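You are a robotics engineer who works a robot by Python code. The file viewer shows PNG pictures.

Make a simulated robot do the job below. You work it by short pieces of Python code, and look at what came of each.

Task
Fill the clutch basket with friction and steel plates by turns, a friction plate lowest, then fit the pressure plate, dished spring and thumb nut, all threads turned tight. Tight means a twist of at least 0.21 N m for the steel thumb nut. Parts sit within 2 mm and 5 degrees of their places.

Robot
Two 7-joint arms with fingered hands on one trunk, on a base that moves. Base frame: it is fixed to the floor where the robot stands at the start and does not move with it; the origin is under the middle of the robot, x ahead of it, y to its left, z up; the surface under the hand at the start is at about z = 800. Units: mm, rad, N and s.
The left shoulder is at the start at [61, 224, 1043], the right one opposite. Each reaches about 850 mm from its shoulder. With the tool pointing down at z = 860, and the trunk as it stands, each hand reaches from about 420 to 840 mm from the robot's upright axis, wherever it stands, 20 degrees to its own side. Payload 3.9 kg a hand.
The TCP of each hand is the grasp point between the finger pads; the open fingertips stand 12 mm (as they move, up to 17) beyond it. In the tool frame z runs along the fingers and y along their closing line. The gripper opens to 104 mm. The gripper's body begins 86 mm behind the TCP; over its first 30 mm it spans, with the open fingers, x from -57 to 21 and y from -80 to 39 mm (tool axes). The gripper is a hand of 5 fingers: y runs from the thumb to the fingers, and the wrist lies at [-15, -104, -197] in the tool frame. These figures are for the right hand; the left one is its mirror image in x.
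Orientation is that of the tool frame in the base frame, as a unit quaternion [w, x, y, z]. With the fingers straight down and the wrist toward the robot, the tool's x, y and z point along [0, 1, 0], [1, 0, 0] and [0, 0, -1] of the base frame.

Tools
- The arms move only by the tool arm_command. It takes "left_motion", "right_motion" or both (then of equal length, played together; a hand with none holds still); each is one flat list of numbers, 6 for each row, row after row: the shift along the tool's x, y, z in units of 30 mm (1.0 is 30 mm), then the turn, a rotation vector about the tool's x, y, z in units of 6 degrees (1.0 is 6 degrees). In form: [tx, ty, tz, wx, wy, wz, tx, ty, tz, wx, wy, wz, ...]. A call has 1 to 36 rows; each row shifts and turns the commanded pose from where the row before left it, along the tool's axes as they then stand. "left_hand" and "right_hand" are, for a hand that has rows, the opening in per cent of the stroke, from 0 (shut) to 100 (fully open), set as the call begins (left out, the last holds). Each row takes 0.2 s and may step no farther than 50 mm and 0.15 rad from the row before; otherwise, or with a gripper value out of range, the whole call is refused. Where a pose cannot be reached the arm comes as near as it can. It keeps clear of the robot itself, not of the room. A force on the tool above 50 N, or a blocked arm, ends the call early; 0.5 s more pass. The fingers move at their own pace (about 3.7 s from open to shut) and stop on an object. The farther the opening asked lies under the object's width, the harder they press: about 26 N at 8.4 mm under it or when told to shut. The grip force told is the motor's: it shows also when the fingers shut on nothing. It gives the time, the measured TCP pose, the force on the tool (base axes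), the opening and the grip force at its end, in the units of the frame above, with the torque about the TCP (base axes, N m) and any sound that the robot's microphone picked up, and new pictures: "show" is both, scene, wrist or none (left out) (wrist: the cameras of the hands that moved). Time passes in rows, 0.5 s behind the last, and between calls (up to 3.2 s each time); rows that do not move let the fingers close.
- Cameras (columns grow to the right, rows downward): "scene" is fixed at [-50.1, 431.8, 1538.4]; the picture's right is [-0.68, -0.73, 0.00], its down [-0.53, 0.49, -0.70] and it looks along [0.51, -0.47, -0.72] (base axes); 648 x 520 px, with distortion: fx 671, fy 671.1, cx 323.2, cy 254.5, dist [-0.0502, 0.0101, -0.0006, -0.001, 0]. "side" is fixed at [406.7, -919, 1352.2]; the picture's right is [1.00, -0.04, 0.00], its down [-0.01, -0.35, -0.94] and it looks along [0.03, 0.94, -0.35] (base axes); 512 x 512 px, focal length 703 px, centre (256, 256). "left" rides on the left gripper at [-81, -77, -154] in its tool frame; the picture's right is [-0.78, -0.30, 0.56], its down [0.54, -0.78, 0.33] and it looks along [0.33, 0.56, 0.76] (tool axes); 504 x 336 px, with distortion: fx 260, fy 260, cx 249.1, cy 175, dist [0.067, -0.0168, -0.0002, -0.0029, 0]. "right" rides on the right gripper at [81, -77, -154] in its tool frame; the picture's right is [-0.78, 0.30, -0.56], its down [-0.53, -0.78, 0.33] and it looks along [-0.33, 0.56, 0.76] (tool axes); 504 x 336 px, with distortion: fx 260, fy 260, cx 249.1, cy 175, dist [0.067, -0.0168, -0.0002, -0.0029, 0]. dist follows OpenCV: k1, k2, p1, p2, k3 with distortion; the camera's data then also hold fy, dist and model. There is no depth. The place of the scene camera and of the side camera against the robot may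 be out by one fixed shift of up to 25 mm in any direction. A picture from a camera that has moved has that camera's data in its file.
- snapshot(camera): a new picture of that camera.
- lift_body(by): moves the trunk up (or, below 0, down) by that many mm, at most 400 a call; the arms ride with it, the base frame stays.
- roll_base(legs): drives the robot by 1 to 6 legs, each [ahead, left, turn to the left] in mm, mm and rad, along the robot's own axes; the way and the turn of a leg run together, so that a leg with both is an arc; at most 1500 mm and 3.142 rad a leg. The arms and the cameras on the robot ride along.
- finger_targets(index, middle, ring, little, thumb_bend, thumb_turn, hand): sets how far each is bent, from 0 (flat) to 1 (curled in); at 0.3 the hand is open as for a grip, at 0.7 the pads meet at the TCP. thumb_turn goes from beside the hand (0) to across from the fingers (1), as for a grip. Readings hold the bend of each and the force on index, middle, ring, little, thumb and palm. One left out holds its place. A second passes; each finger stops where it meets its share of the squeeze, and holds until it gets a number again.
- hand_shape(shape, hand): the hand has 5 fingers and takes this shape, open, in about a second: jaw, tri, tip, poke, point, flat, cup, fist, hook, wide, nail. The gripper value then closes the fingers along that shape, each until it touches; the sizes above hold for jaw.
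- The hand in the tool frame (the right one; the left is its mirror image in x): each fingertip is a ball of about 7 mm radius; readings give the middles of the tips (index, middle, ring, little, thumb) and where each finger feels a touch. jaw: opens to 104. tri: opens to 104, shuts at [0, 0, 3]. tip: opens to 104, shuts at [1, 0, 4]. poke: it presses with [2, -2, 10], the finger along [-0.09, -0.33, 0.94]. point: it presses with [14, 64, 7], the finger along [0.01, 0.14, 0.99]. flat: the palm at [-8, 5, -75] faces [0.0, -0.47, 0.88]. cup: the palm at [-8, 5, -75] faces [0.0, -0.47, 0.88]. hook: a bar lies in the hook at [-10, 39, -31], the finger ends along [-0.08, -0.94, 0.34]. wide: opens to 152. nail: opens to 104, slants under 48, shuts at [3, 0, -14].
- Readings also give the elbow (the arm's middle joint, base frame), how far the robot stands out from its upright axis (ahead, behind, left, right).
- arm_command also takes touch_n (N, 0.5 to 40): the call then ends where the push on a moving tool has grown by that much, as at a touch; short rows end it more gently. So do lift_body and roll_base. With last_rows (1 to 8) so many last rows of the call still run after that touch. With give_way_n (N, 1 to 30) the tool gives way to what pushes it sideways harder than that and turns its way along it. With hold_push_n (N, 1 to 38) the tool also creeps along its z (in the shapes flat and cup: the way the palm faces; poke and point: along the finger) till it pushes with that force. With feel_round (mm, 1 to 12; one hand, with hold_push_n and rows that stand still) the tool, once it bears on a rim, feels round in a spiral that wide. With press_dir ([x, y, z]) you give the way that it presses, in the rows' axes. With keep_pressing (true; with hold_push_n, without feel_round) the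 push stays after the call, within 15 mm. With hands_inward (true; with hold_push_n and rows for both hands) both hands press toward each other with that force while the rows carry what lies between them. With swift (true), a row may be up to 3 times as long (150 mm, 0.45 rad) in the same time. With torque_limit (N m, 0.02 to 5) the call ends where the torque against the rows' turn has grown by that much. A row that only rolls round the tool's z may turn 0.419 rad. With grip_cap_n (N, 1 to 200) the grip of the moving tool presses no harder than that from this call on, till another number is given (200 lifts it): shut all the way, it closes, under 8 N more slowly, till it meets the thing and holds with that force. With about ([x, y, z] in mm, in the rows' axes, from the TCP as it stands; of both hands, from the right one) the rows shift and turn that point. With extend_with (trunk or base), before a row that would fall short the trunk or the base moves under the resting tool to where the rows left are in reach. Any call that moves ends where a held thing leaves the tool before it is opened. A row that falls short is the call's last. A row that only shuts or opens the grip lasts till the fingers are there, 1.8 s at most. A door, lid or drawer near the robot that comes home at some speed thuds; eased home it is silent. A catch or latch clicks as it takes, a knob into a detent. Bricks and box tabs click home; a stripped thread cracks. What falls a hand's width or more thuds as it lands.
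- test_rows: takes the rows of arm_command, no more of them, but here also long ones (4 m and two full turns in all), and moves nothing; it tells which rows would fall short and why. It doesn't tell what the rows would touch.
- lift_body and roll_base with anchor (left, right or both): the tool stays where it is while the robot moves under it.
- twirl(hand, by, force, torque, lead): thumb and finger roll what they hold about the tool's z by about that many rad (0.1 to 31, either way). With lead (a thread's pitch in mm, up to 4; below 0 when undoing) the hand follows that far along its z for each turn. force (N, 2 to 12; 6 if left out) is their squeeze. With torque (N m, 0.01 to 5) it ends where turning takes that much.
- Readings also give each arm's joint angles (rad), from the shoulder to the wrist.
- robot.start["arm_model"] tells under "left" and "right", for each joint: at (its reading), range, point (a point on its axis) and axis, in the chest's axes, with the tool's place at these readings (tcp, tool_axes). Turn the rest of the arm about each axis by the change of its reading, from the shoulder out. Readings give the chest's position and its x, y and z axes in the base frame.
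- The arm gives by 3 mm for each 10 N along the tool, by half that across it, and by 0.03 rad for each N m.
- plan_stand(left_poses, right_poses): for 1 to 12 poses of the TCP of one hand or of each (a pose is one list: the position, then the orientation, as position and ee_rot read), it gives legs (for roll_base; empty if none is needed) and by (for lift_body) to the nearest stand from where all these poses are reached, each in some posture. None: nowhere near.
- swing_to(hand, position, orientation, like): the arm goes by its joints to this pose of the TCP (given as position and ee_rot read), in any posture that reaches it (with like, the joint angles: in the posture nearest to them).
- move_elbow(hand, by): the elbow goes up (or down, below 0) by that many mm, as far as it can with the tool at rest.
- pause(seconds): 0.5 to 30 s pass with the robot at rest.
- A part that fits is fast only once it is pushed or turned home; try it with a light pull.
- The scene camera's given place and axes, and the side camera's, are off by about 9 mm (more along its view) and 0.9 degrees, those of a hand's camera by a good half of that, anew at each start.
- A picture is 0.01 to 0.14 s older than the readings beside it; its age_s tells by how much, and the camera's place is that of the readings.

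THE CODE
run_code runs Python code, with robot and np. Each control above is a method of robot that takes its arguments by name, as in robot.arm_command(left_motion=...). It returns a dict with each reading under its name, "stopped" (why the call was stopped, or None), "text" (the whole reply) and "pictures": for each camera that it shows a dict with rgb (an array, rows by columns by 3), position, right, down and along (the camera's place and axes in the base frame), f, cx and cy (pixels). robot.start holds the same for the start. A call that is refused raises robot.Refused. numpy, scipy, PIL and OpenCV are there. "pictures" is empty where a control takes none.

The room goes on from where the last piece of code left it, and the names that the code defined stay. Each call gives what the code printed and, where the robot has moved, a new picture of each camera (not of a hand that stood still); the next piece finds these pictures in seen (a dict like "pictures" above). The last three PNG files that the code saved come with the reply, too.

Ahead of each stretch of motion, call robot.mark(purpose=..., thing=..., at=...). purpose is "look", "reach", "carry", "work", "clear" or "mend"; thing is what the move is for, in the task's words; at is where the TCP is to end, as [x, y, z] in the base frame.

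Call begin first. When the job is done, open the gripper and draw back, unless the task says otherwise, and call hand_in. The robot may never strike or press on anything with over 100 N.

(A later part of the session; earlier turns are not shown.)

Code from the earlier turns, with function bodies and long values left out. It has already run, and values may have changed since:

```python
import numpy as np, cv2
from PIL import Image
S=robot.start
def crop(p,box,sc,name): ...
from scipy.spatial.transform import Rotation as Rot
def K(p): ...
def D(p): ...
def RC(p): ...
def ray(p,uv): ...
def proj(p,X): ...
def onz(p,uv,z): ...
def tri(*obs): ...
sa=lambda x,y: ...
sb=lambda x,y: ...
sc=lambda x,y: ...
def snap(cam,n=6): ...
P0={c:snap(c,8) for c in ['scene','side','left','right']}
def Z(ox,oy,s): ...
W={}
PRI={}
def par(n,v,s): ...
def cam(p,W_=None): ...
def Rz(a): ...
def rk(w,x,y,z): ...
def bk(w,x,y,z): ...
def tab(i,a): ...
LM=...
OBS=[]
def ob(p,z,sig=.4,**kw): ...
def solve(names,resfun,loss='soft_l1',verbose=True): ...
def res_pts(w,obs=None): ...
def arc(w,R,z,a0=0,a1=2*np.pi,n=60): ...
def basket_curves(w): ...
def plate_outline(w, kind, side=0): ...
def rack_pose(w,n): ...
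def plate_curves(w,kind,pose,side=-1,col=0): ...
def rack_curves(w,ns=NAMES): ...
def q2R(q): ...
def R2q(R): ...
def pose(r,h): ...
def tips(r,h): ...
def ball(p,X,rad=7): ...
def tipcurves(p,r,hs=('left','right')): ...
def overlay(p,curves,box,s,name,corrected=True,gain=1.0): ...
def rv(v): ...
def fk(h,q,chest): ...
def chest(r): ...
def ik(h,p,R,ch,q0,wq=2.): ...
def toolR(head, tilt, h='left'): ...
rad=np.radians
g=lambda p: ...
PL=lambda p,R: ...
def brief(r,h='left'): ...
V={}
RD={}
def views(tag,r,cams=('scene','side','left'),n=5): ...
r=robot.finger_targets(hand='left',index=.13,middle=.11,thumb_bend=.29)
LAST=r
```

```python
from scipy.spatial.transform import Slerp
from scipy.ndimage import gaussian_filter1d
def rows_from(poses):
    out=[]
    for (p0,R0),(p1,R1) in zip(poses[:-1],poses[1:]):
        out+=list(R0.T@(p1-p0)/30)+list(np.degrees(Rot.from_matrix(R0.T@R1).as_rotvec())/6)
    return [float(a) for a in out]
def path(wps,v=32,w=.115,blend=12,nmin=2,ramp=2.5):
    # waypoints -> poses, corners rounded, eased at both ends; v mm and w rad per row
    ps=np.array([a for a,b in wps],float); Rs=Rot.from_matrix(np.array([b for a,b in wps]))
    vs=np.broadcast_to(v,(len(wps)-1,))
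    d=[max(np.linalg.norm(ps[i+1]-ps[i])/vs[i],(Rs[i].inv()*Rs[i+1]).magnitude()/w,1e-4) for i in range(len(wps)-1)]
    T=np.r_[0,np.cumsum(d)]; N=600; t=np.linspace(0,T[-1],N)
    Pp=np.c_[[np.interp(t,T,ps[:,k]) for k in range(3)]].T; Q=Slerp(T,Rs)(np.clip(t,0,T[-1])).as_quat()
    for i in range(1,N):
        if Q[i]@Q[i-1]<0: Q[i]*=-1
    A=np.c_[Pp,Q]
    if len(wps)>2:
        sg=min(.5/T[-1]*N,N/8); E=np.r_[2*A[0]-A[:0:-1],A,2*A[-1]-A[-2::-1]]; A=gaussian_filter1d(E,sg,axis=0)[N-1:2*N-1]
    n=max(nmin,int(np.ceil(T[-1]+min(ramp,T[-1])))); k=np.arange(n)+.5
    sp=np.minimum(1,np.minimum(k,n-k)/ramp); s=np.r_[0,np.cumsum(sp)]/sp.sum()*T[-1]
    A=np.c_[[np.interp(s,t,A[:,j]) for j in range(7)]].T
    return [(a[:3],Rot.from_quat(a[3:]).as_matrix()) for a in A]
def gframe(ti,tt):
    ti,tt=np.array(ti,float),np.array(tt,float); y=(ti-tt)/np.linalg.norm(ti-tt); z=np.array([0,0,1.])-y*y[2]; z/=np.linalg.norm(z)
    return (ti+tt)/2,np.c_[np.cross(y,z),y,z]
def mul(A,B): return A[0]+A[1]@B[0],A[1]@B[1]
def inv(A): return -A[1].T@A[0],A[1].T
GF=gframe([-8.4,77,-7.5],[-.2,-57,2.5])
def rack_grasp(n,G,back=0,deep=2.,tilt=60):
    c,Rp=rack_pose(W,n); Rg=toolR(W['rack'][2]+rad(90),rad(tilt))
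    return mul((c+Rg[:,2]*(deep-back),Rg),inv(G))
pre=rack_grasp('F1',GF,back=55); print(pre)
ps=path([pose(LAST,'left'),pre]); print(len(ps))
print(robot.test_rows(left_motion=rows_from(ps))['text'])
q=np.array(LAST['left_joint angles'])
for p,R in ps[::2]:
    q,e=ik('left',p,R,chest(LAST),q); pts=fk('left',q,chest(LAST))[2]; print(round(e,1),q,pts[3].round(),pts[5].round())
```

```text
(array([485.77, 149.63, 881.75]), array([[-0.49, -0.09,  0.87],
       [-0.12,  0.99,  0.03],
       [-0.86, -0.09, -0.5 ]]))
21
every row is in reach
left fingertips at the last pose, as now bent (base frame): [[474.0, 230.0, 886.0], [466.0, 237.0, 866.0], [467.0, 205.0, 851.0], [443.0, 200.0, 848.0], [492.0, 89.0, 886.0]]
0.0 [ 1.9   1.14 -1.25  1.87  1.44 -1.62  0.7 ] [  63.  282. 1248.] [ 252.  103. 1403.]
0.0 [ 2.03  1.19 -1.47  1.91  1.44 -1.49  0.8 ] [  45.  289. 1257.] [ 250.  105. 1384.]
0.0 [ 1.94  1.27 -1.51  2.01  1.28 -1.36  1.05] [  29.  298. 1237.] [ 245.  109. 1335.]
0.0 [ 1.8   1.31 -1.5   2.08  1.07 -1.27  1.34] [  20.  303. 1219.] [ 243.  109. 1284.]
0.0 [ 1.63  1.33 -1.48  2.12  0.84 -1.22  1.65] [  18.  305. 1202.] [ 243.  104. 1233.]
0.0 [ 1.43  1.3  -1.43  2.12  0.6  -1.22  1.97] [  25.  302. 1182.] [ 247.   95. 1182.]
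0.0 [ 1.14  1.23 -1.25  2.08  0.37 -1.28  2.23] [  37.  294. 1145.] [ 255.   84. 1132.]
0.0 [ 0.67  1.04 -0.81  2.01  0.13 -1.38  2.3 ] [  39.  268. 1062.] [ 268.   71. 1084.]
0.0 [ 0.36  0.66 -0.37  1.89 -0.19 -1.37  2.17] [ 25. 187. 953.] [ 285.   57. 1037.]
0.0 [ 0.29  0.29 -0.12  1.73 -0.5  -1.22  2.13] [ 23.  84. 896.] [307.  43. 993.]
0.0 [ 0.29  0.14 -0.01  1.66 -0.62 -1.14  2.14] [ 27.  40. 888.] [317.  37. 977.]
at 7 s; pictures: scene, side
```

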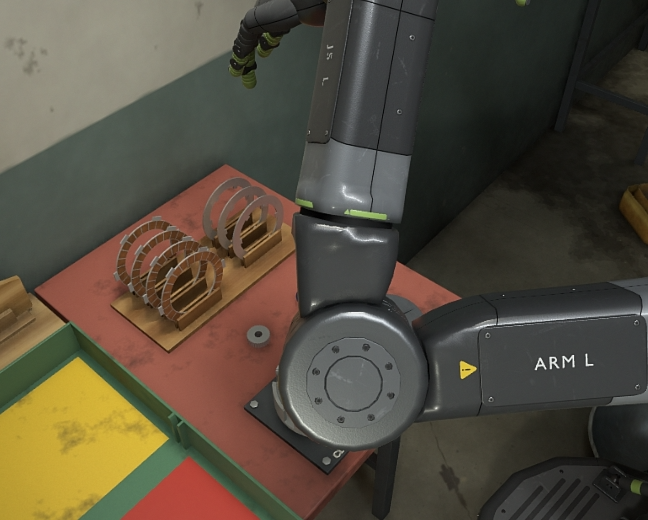

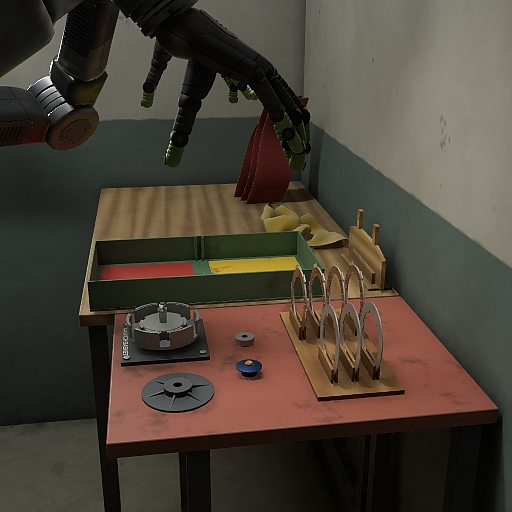

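```python
def go(wps,v=32,w=.115,start=None,tail=0,test=False,nmin=2,ramp=2.5,**kw):
    global LAST,AIM
    ps=path([start or pose(LAST,'left')]+list(wps),v=v,w=w,nmin=nmin,ramp=ramp); rows=rows_from(ps)+[0.]*6*tail
    if test: print(len(rows)//6,robot.test_rows(left_motion=rows)['text']); return ps
    r=robot.arm_command(left_motion=rows,**kw); LAST=r; AIM=ps[-1]
    p,R=pose(r,'left'); print('rows',len(rows)//6,'err',p-AIM[0],np.degrees(Rot.from_matrix(R@AIM[1].T).as_rotvec()))
    return r
robot.mark(purpose='reach',thing='friction plate',at=[float(a) for a in rack_grasp('F1',GF)[0]])
r=go([ps[11]]); brief(r); views('3',r)
r=go([pre]); brief(r); views('4',r)
crop(V['3']['left'],(0,0,504,336),2,'a.png')
```

```text
rows 12 err [-1.09  0.33 -1.86] [-0.47 -0.25 -0.21]
t 9.8 stopped None
  position [427.3, 123.0, 1023.5]
  ee_rot [0.314, 0.318, 0.894, -0.013]
  wrist_force [-0.3, -0.4, 0.1]
  ft_torque [0.02, -0.02, -0.01]
  gripper_width 126.5
  finger_force 0.1
  bend [0.14, 0.11, 0.3, 0.3, 0.13, 0.99]
  finger forces [0.0, 0.1, 0.1, 0.1, 0.0, 0.1]
  fingertips [[-9.1, 79.8, -8.6], [11.2, 89.4, -7.0], [28.4, 59.8, -0.1], [43.0, 56.7, -18.5], [-0.3, -60.8, 1.0]]
  joint angles [0.63, 1.098, -0.55, 2.15, 0.389, -1.405, 1.838]
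  elbow [30.4, 282.4, 1077.0]
  * left joints allow a turn about the tool's z of [1.047, -1.396]
rows 10 err [-0.77  0.37 -0.25] [ 0.32 -0.06  0.13]
t 12.1 stopped None
  position [485.0, 150.0, 881.5]
  ee_rot [0.501, -0.062, 0.863, -0.013]
  wrist_force [1.1, 0.0, 0.5]
  ft_torque [0.01, -0.02, -0.05]
  gripper_width 127.3
  finger_force 0.1
  bend [0.13, 0.11, 0.3, 0.3, 0.13, 0.99]
  finger forces [0.0, 0.1, 0.0, 0.0, 0.0, 0.0]
  fingertips [[-9.3, 80.6, -8.4], [11.2, 89.4, -7.0], [28.4, 59.8, -0.1], [43.0, 56.7, -18.5], [-0.3, -60.8, 1.0]]
  joint angles [0.45, 0.642, -0.604, 1.7, -0.318, -1.422, 2.662]
  elbow [53.1, 184.9, 955.8]
  * left joints allow a turn about the tool's z of [3.665, -3.665]
at 12 s; pictures: scene, left, side, a.png
```

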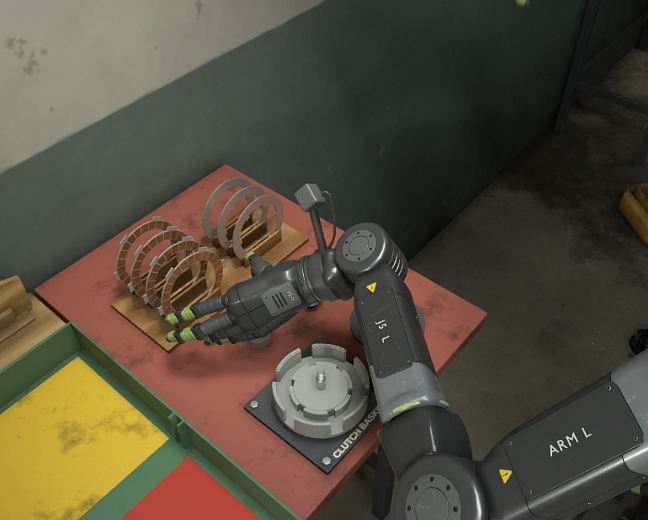

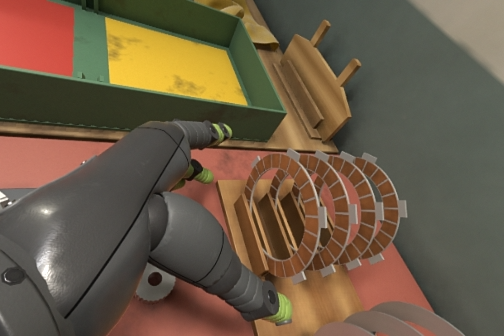

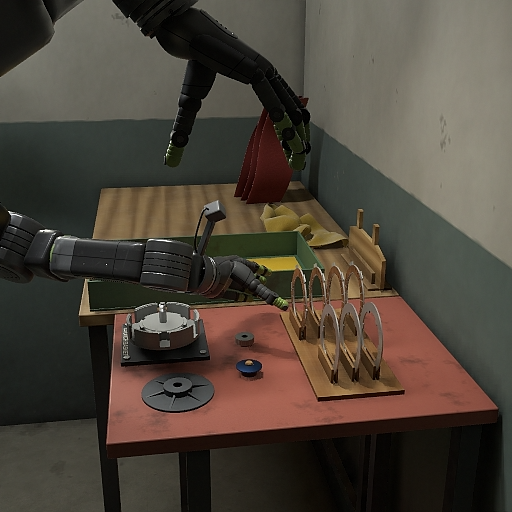

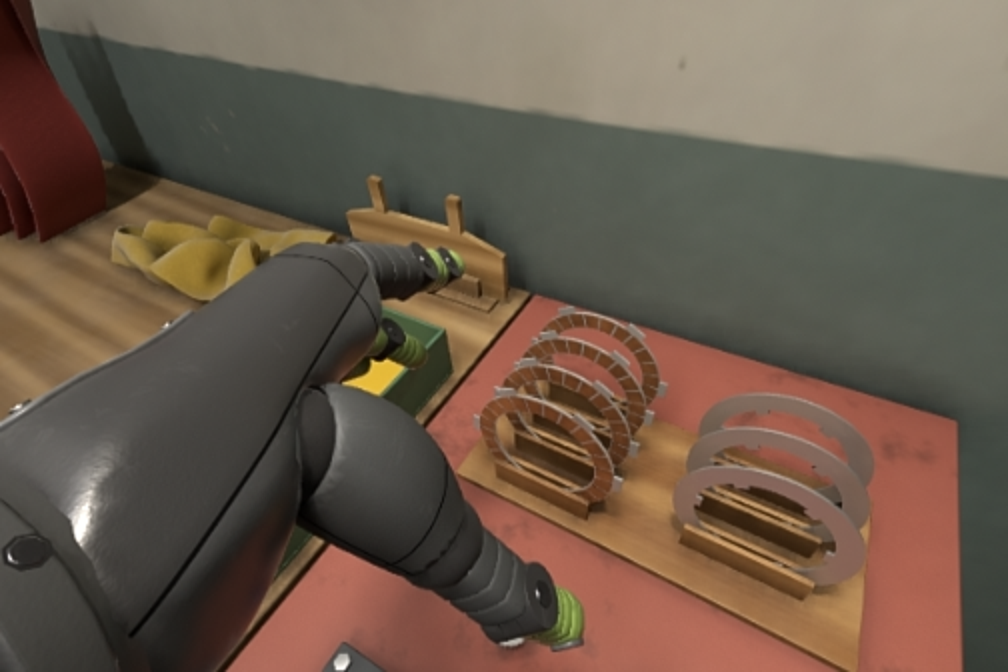

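```python
crop(V['4']['left'],(205,135,415,336),5,'a.png')
crop(V['3']['left'],(220,135,490,336),4.5,'b.png')
crop(V['2']['left'],(220,70,500,336),4,'c.png')
```

```text
at 12 s; pictures: a.png, b.png, c.png
```

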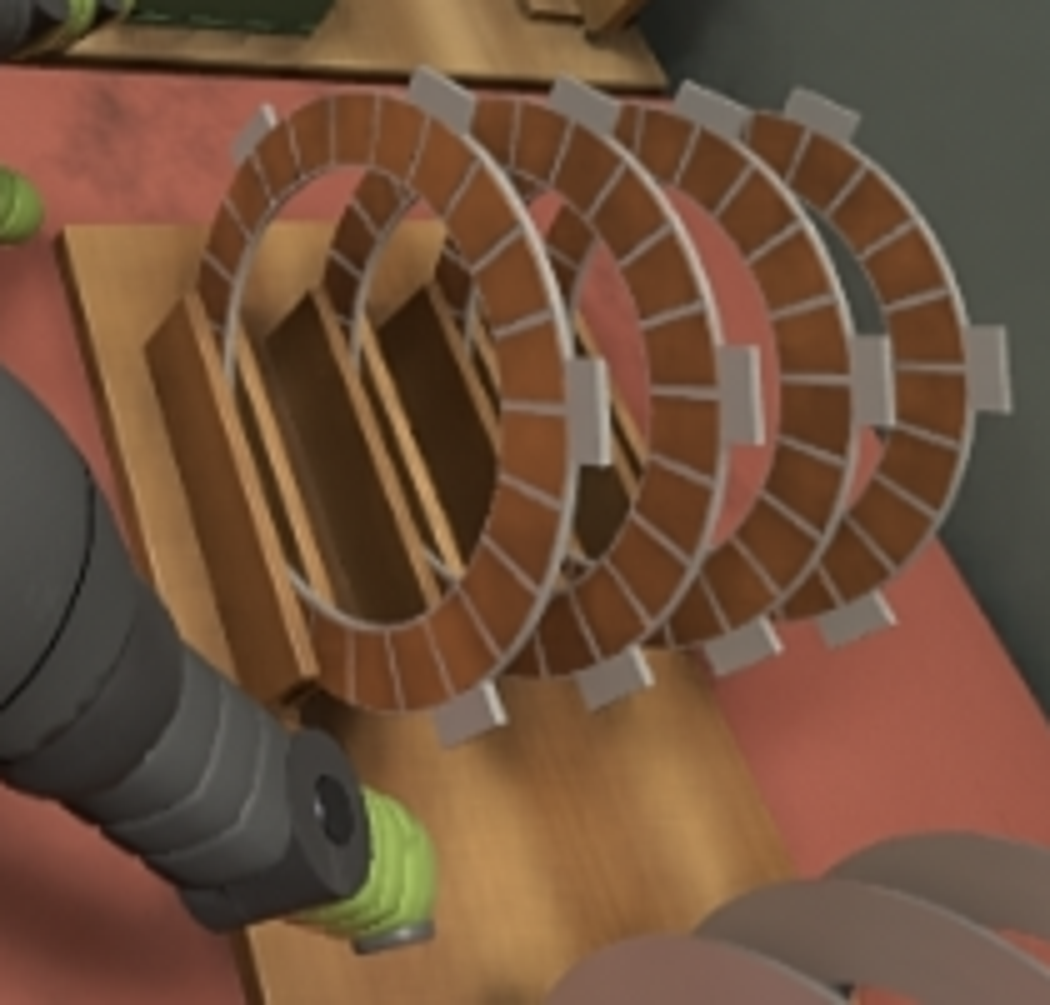

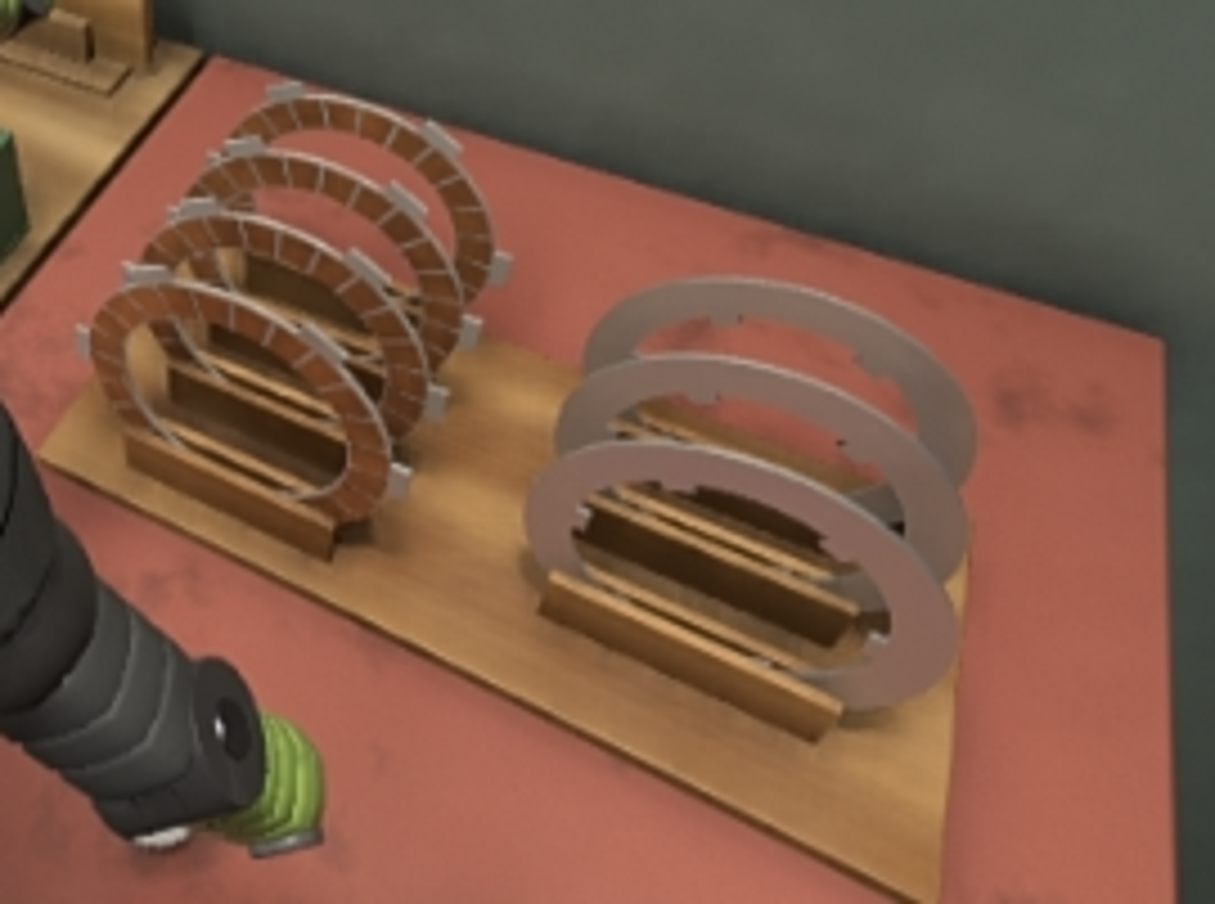

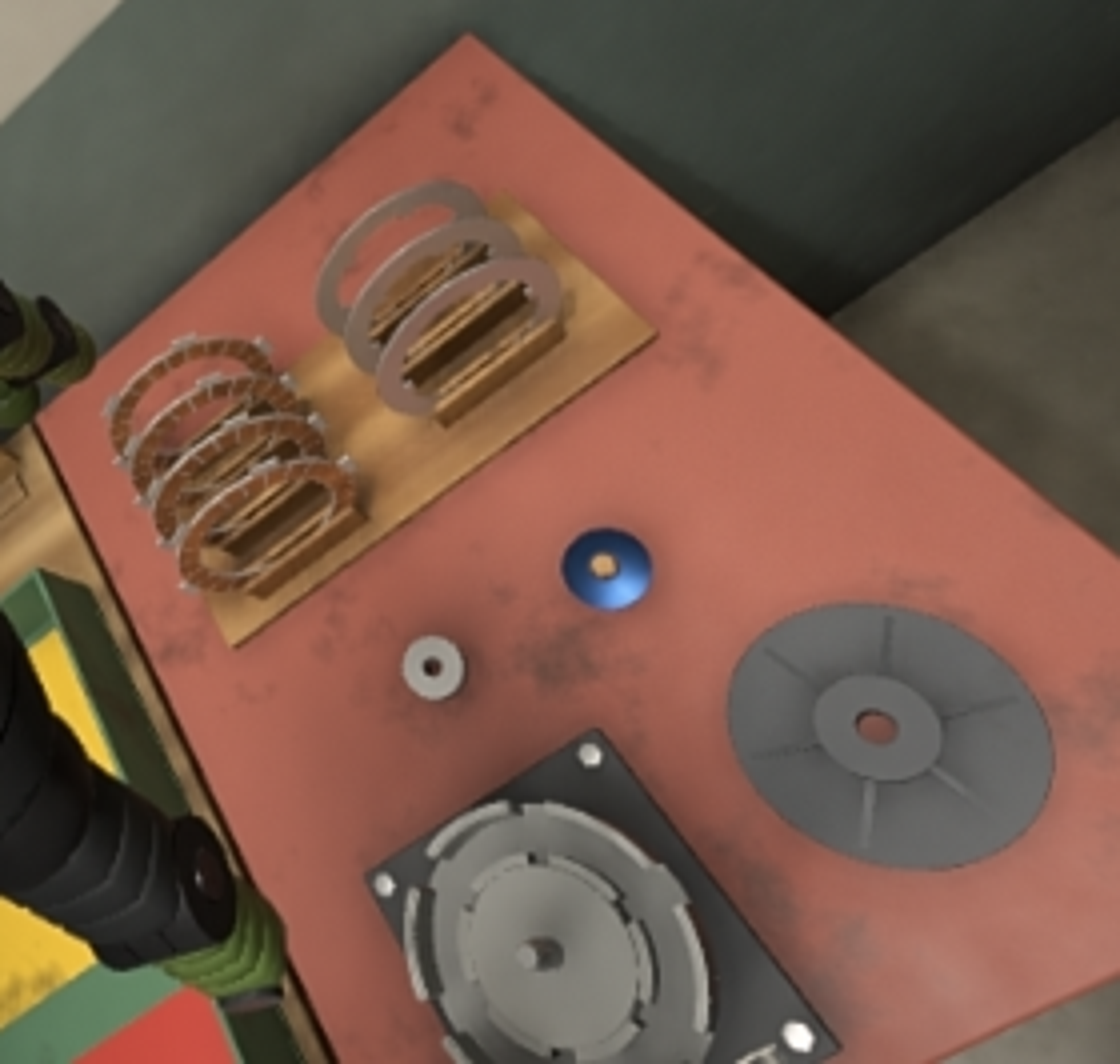

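```python
P0['left']['vid']='0left'; P0['right']['vid']='0right'
def addview(p,sp=.5,sr=.0025): par('vp_'+p['vid'],[0,0,0],sp); par('vr_'+p['vid'],[0,0,0],sr)
addview(P0['left'],[2,2,.5]); addview(P0['right'],[2,2,.5])
for t in '234': addview(V[t]['left'])
ob(V['4']['left'],Z(205,135,5),sig=.5,F1L=(255,135),F1UL=(442,100),F1UR=(588,411),F1R=(470,714),F2UL=(585,106),F2UR=(741,396),F2R=(614,678),F3UL=(713,110),F3UR=(872,381),F3R=(741,647),F4UL=(821,114),F4UR=(989,370),F4R=(856,619),rNL=(64,226),cTL=(183,297),cBL=(144,347),cTR=(304,679),tFL=(672,98))
ob(V['3']['left'],Z(220,135,4.5),F1L=(85,342),F1UL=(146,273),F1UR=(324,343),F1R=(399,481),F2UL=(197,206),F2UR=(368,267),F2R=(436,402),F3UL=(243,145),F3UR=(407,198),F3R=(470,332),F4UL=(285,91),F4UR=(443,137),F4R=(500,268),rNL=(37,455),cTL=(123,433),cBL=(128,468),cTR=(331,528),cBR=(331,560),sTL=(550,580),sBL=(537,610),sTR=(839,714),sBR=(818,742),tFL=(213,55),tFR=(1164,342))
ob(V['3']['left'],Z(0,0,2),sig=.6,boltFL=(342,661),bFL=(341,641))
ob(V['2']['left'],Z(220,70,4),F1L=(187,584),F1R=(346,464),F2R=(315,420),F3R=(287,380),F4R=(261,343),F4L=(119,462),rNL=(232,645),rNR=(658,332),rFR=(503,193),tFR=(468,33),tFL=(38,414),nut=(433,667),peg=(604,565),pp=(877,727),boltFR=(590,755),boltFL=(385,884),boltNR=(797,1036),bFR=(596,728),bFL=(363,879),bNR=(839,1047),stud=(529,955))
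ob(V['4']['scene'],lambda x,y:(x,y),sig=.8,tFL=(33,290))
PRI['rackd']=(np.array([130,290,8.]),np.array([.7,.7,.5])); PRI['basd']=(np.array([70,6,60,10.]),np.array([.5,1,.3,2]))
CAMP=[a+c for c in ('scene','side','left','right') for a in ('cp_','cr_')]
VP=lambda:[k for k in W if k[:3] in('vp_','vr_')]
BASE=['zt','rack','rackd','ckF','ckS','F','bas','basd','nut','peg','pp','tFR','tFL','stud']
r=solve(CAMP+VP()+BASE,res_pts)
e=res_pts(W).reshape(-1,2); print(np.sqrt((e**2).mean()))
for o,x in zip(OBS,e):
    if np.abs(x).max()>2: print(o[0].get('vid',o[0]['name']),o[1],x)
```

```text
cp_scene [-6.3853, 7.7295, -8.2464] +- [3.2625, 2.5211, 2.3811]
cr_scene [-0.0101, 0.0165, 0.0002] +- [0.0021, 0.0032, 0.0026]
cp_side [13.2492, 9.0852, 4.9945] +- [4.4732, 3.1112, 2.959]
cr_side [-0.0034, 0.0027, 0.0077] +- [0.0023, 0.0037, 0.002]
cp_left [3.4696, 3.079, -1.0139] +- [0.8634, 1.0326, 2.7018]
cr_left [-0.0028, 0.0076, 0.0058] +- [0.0021, 0.0024, 0.003]
cp_right [-0.6565, -2.8292, -5.5158] +- [2.2615, 2.1592, 2.4999]
cr_right [-0.001, -0.0046, -0.0029] +- [0.0036, 0.0035, 0.0037]
vp_0left [-0.9402, -0.1466, -0.1279] +- [1.2138, 1.1816, 0.4565]
vr_0left [-0.0006, 0.0035, -0.001] +- [0.002, 0.0026, 0.0018]
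vp_0right [-0.1218, 1.0801, 0.0688] +- [1.8481, 1.9675, 0.501]
vr_0right [-0.0002, -0.0007, -0.0005] +- [0.0024, 0.0024, 0.0024]
vp_2left [-0.0372, -0.0687, 0.3809] +- [0.4807, 0.4867, 0.5305]
vr_2left [-0.0011, -0.0, 0.0005] +- [0.0019, 0.0018, 0.0017]
vp_3left [0.1233, -0.0734, -0.2813] +- [0.4518, 0.4545, 0.4591]
vr_3left [-0.0002, 0.0, -0.0001] +- [0.0017, 0.0017, 0.0017]
vp_4left [-0.0535, 0.0532, 0.0033] +- [0.472, 0.4716, 0.4568]
vr_4left [0.0015, -0.0017, 0.0016] +- [0.0023, 0.0022, 0.002]
zt [795.6552] +- [2.391]
rack [501.1097, 238.4146, 0.1295] +- [1.4876, 1.4521, 0.0033]
rackd [129.7533, 289.5895, 7.9989] +- [0.4649, 0.6057, 0.3193]
ckF [11.8295, -32.5523, -111.9544, 21.7407] +- [0.287, 0.3539, 0.384, 0.3503]
ckS [28.535, -176.7227, -256.7908] +- [0.3139, 0.4785, 0.643]
F [18.7967, 32.238, -72.156, 55.7638, 56.9775] +- [0.3398, 0.1137, 0.3236, 0.3969, 0.1655]
bas [301.8881, 137.8212, 0.1296] +- [1.4606, 1.4752, 0.0037]
basd [69.5079, 5.4939, 60.1698, 10.5166] +- [0.1855, 0.499, 0.1666, 0.5809]
nut [436.2604, 133.238, 13.5845] +- [1.4909, 1.4231, 0.6723]
peg [441.238, 34.8887, 19.7173] +- [1.5269, 1.4197, 0.6367]
pp [336.468, -19.3847, 12.7396] +- [1.5987, 1.4961, 0.6813]
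tFR [792.7313, -70.8439] +- [2.1051, 1.82]
tFL [739.4818, 324.9071] +- [1.9232, 1.8674]
stud [72.4375] +- [0.7717]
0.8902116992655447
0left F1UL [2.28 0.68]
0right F3R [ 2.23 -1.14]
0right cTR [-2.34  0.82]
side sTR [2.06 0.59]
0right sTR [ 3.15 -1.13]
scene sBL [0.74 2.02]
3left sBR [-2.09  1.  ]
2left rFR [ 0.79 -2.63]
2left tFL [-2.63  2.94]
at 12 s; pictures: none, as the robot has not moved
```

```python
def around(p,X,h,s,curves,gain=1.2,hy=None):
    u=proj(cam(p),X)[0]; hy=hy or h; b=(int(u[0]-h),int(u[1]-hy),int(u[0]-h)+2*h,int(u[1]-hy)+2*hy)
    return overlay(p,curves,b,s,None,gain=gain),b
def tipsheet(tag,name='a.png',extra=[],which=(0,4)):
    r=RD[tag]; T=tips(r,'left'); rows=[]
    for k in which:
        row=[]
        for c,h,s in (('scene',15,14),('side',15,14),('left',30,7)):
            p=V[tag][c]; im,b=around(p,T[k],h,s,tipcurves(p,r,['left'])+extra,gain=1.6 if c=='side' else 1.2); row.append(im); print(k,c,b)
        rows.append(np.hstack(row))
    Image.fromarray(np.vstack(rows)).save(name)
tipsheet('4'); tipsheet('3','b.png')
```

```text
0 scene (157, 303, 187, 333)
0 side (250, 255, 280, 285)
0 left (190, 101, 250, 161)
4 scene (238, 242, 268, 272)
4 side (264, 288, 294, 318)
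4 left (243, 280, 303, 340)
0 scene (169, 189, 199, 219)
0 side (252, 172, 282, 202)
0 left (191, 101, 251, 161)
4 scene (291, 205, 321, 235)
4 side (200, 216, 230, 246)
4 left (244, 281, 304, 341)
at 12 s; pictures: a.png, b.png
```

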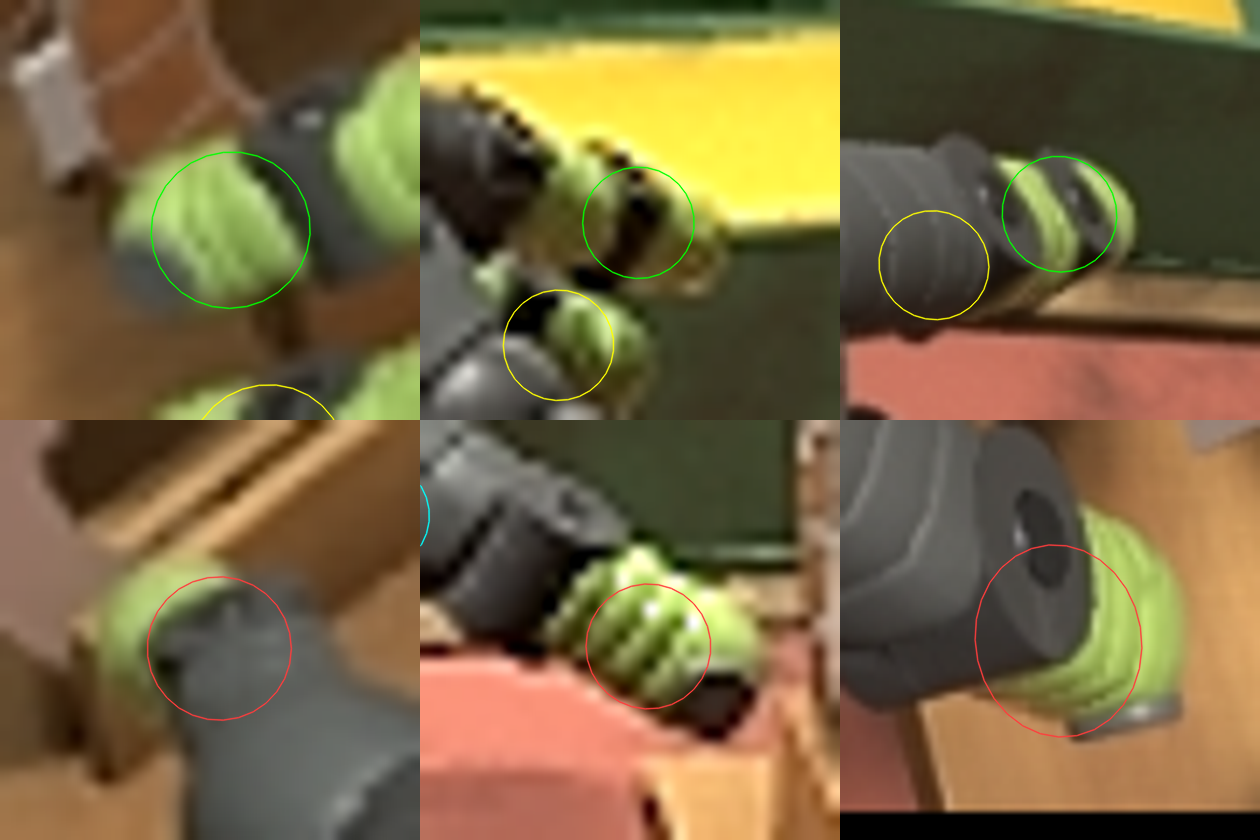

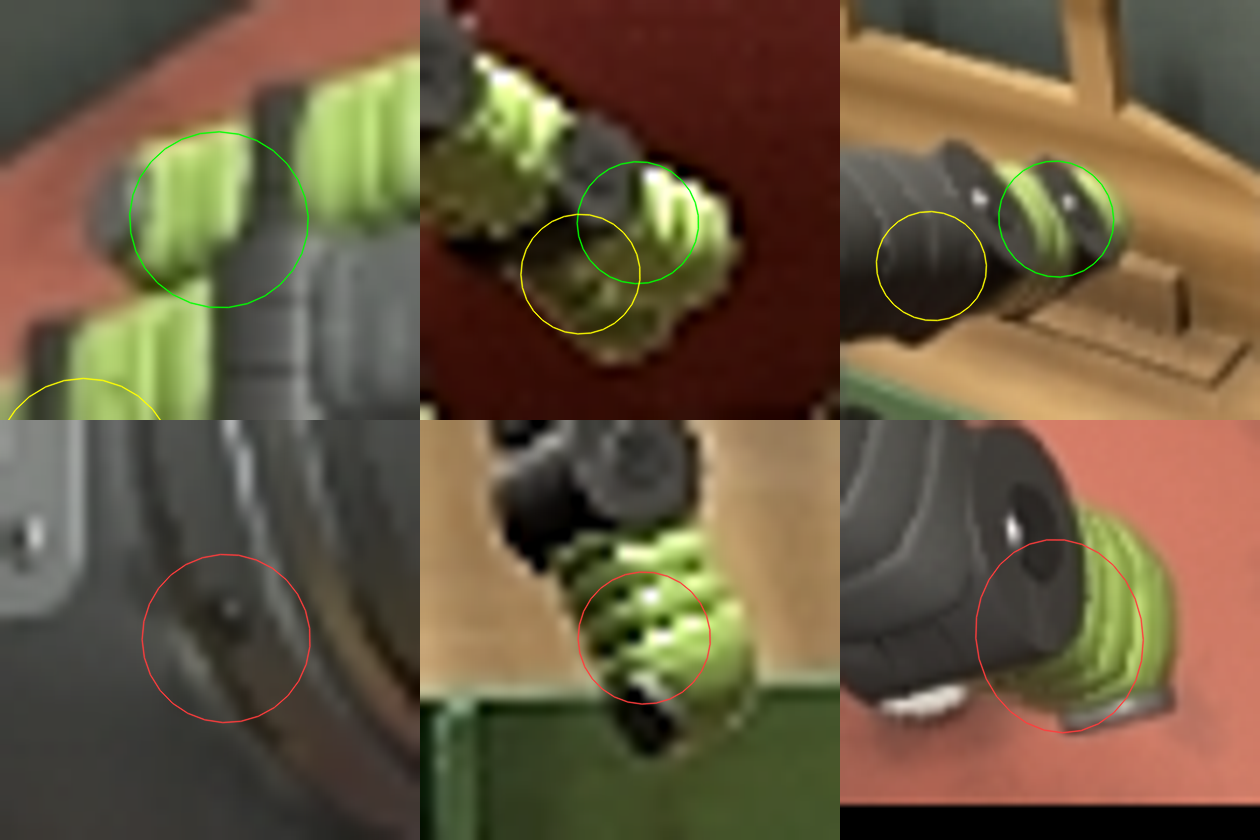

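```python
from scipy.ndimage import map_coordinates
par('tipo0',[0,0,0],.8); par('tipo4',[0,0,0],1.)
def tipLM(tag,k):
    p,R=pose(RD[tag],'left'); t=np.array(RD[tag]['left_fingertips'][k]); LM[f'tip{k}_{tag}']=lambda w:p+R@(t+w[f'tipo{k}'])
for t in '34':
    for k in (0,4): tipLM(t,k)
ob(V['4']['scene'],Z(157,303,14),sig=.8,tip0_4=(190,228)); ob(V['4']['side'],Z(250,255,14),sig=.7,tip0_4=(252,238)); ob(V['4']['left'],Z(190,101,7),sig=1.2,tip0_4=(240,214))
ob(V['4']['scene'],Z(238,242,14),sig=.8,tip4_4=(183,212)); ob(V['4']['side'],Z(264,288,14),sig=.7,tip4_4=(272,240)); ob(V['4']['left'],Z(243,280,7),sig=1.8,tip4_4=(252,202))
ob(V['3']['scene'],Z(169,189,14),sig=.9,tip0_3=(172,212)); ob(V['3']['side'],Z(252,172,14),sig=.7,tip0_3=(255,238)); ob(V['3']['side'],Z(200,216,14),sig=.7,tip4_3=(258,255))
r=solve(CAMP+VP()+BASE+['tipo0','tipo4'],res_pts,verbose=False)
for k in ['cp_left','cr_left','zt','rack','bas','tipo0','tipo4']: print(k,W[k].round(4).tolist())
par('ppd',[54,3,20,6.5],[2,1,2,1]); par('nutd',[15,4.5],[1,1]); par('spd',[20,11,6.5,15],[2,3,1,3])
def circ(c,R,z,n=60): a=np.linspace(0,2*np.pi,n); return np.c_[c[0]+R*np.cos(a),c[1]+R*np.sin(a),np.full(n,z)]
def small_curves(w):
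    z=w['zt'][0]; d=w['ppd']; s=w['spd']
    return [(circ(w['pp'],d[0],z+d[1]),0),(circ(w['pp'],d[0],z),1),(circ(w['pp'],d[2],z+w['pp'][2]),0),(circ(w['pp'],d[2],z+d[1]),1),(circ(w['pp'],d[3],z+w['pp'][2]),0),
      (circ(w['nut'],w['nutd'][0],z+w['nut'][2]),0),(circ(w['nut'],w['nutd'][1],z+w['nut'][2]),0),(circ(w['nut'],w['nutd'][0],z),1),(circ(w['peg'],s[0],z+s[1]),0),(circ(w['peg'],s[2],z+s[3]),0)]
overlay(V['4']['left'],rack_curves(W),(205,135,415,336),5,'a.png')
overlay(P0['scene'],small_curves(W),(240,275,435,360),6.5,'b.png')
_=overlay(V['1']['side'],small_curves(W),(135,325,270,418),9,'c.png',gain=1.3)
```

```text
cp_left [2.6124, 3.0051, -4.6497]
cr_left [-0.002, 0.0068, 0.0052]
zt [798.1722]
rack [498.096, 236.9567, 0.1291]
bas [298.7928, 136.5569, 0.1291]
tipo0 [-0.9, 0.5385, 0.3334]
tipo4 [-0.9696, -0.7178, 1.2226]
at 12 s; pictures: a.png, b.png, c.png
```

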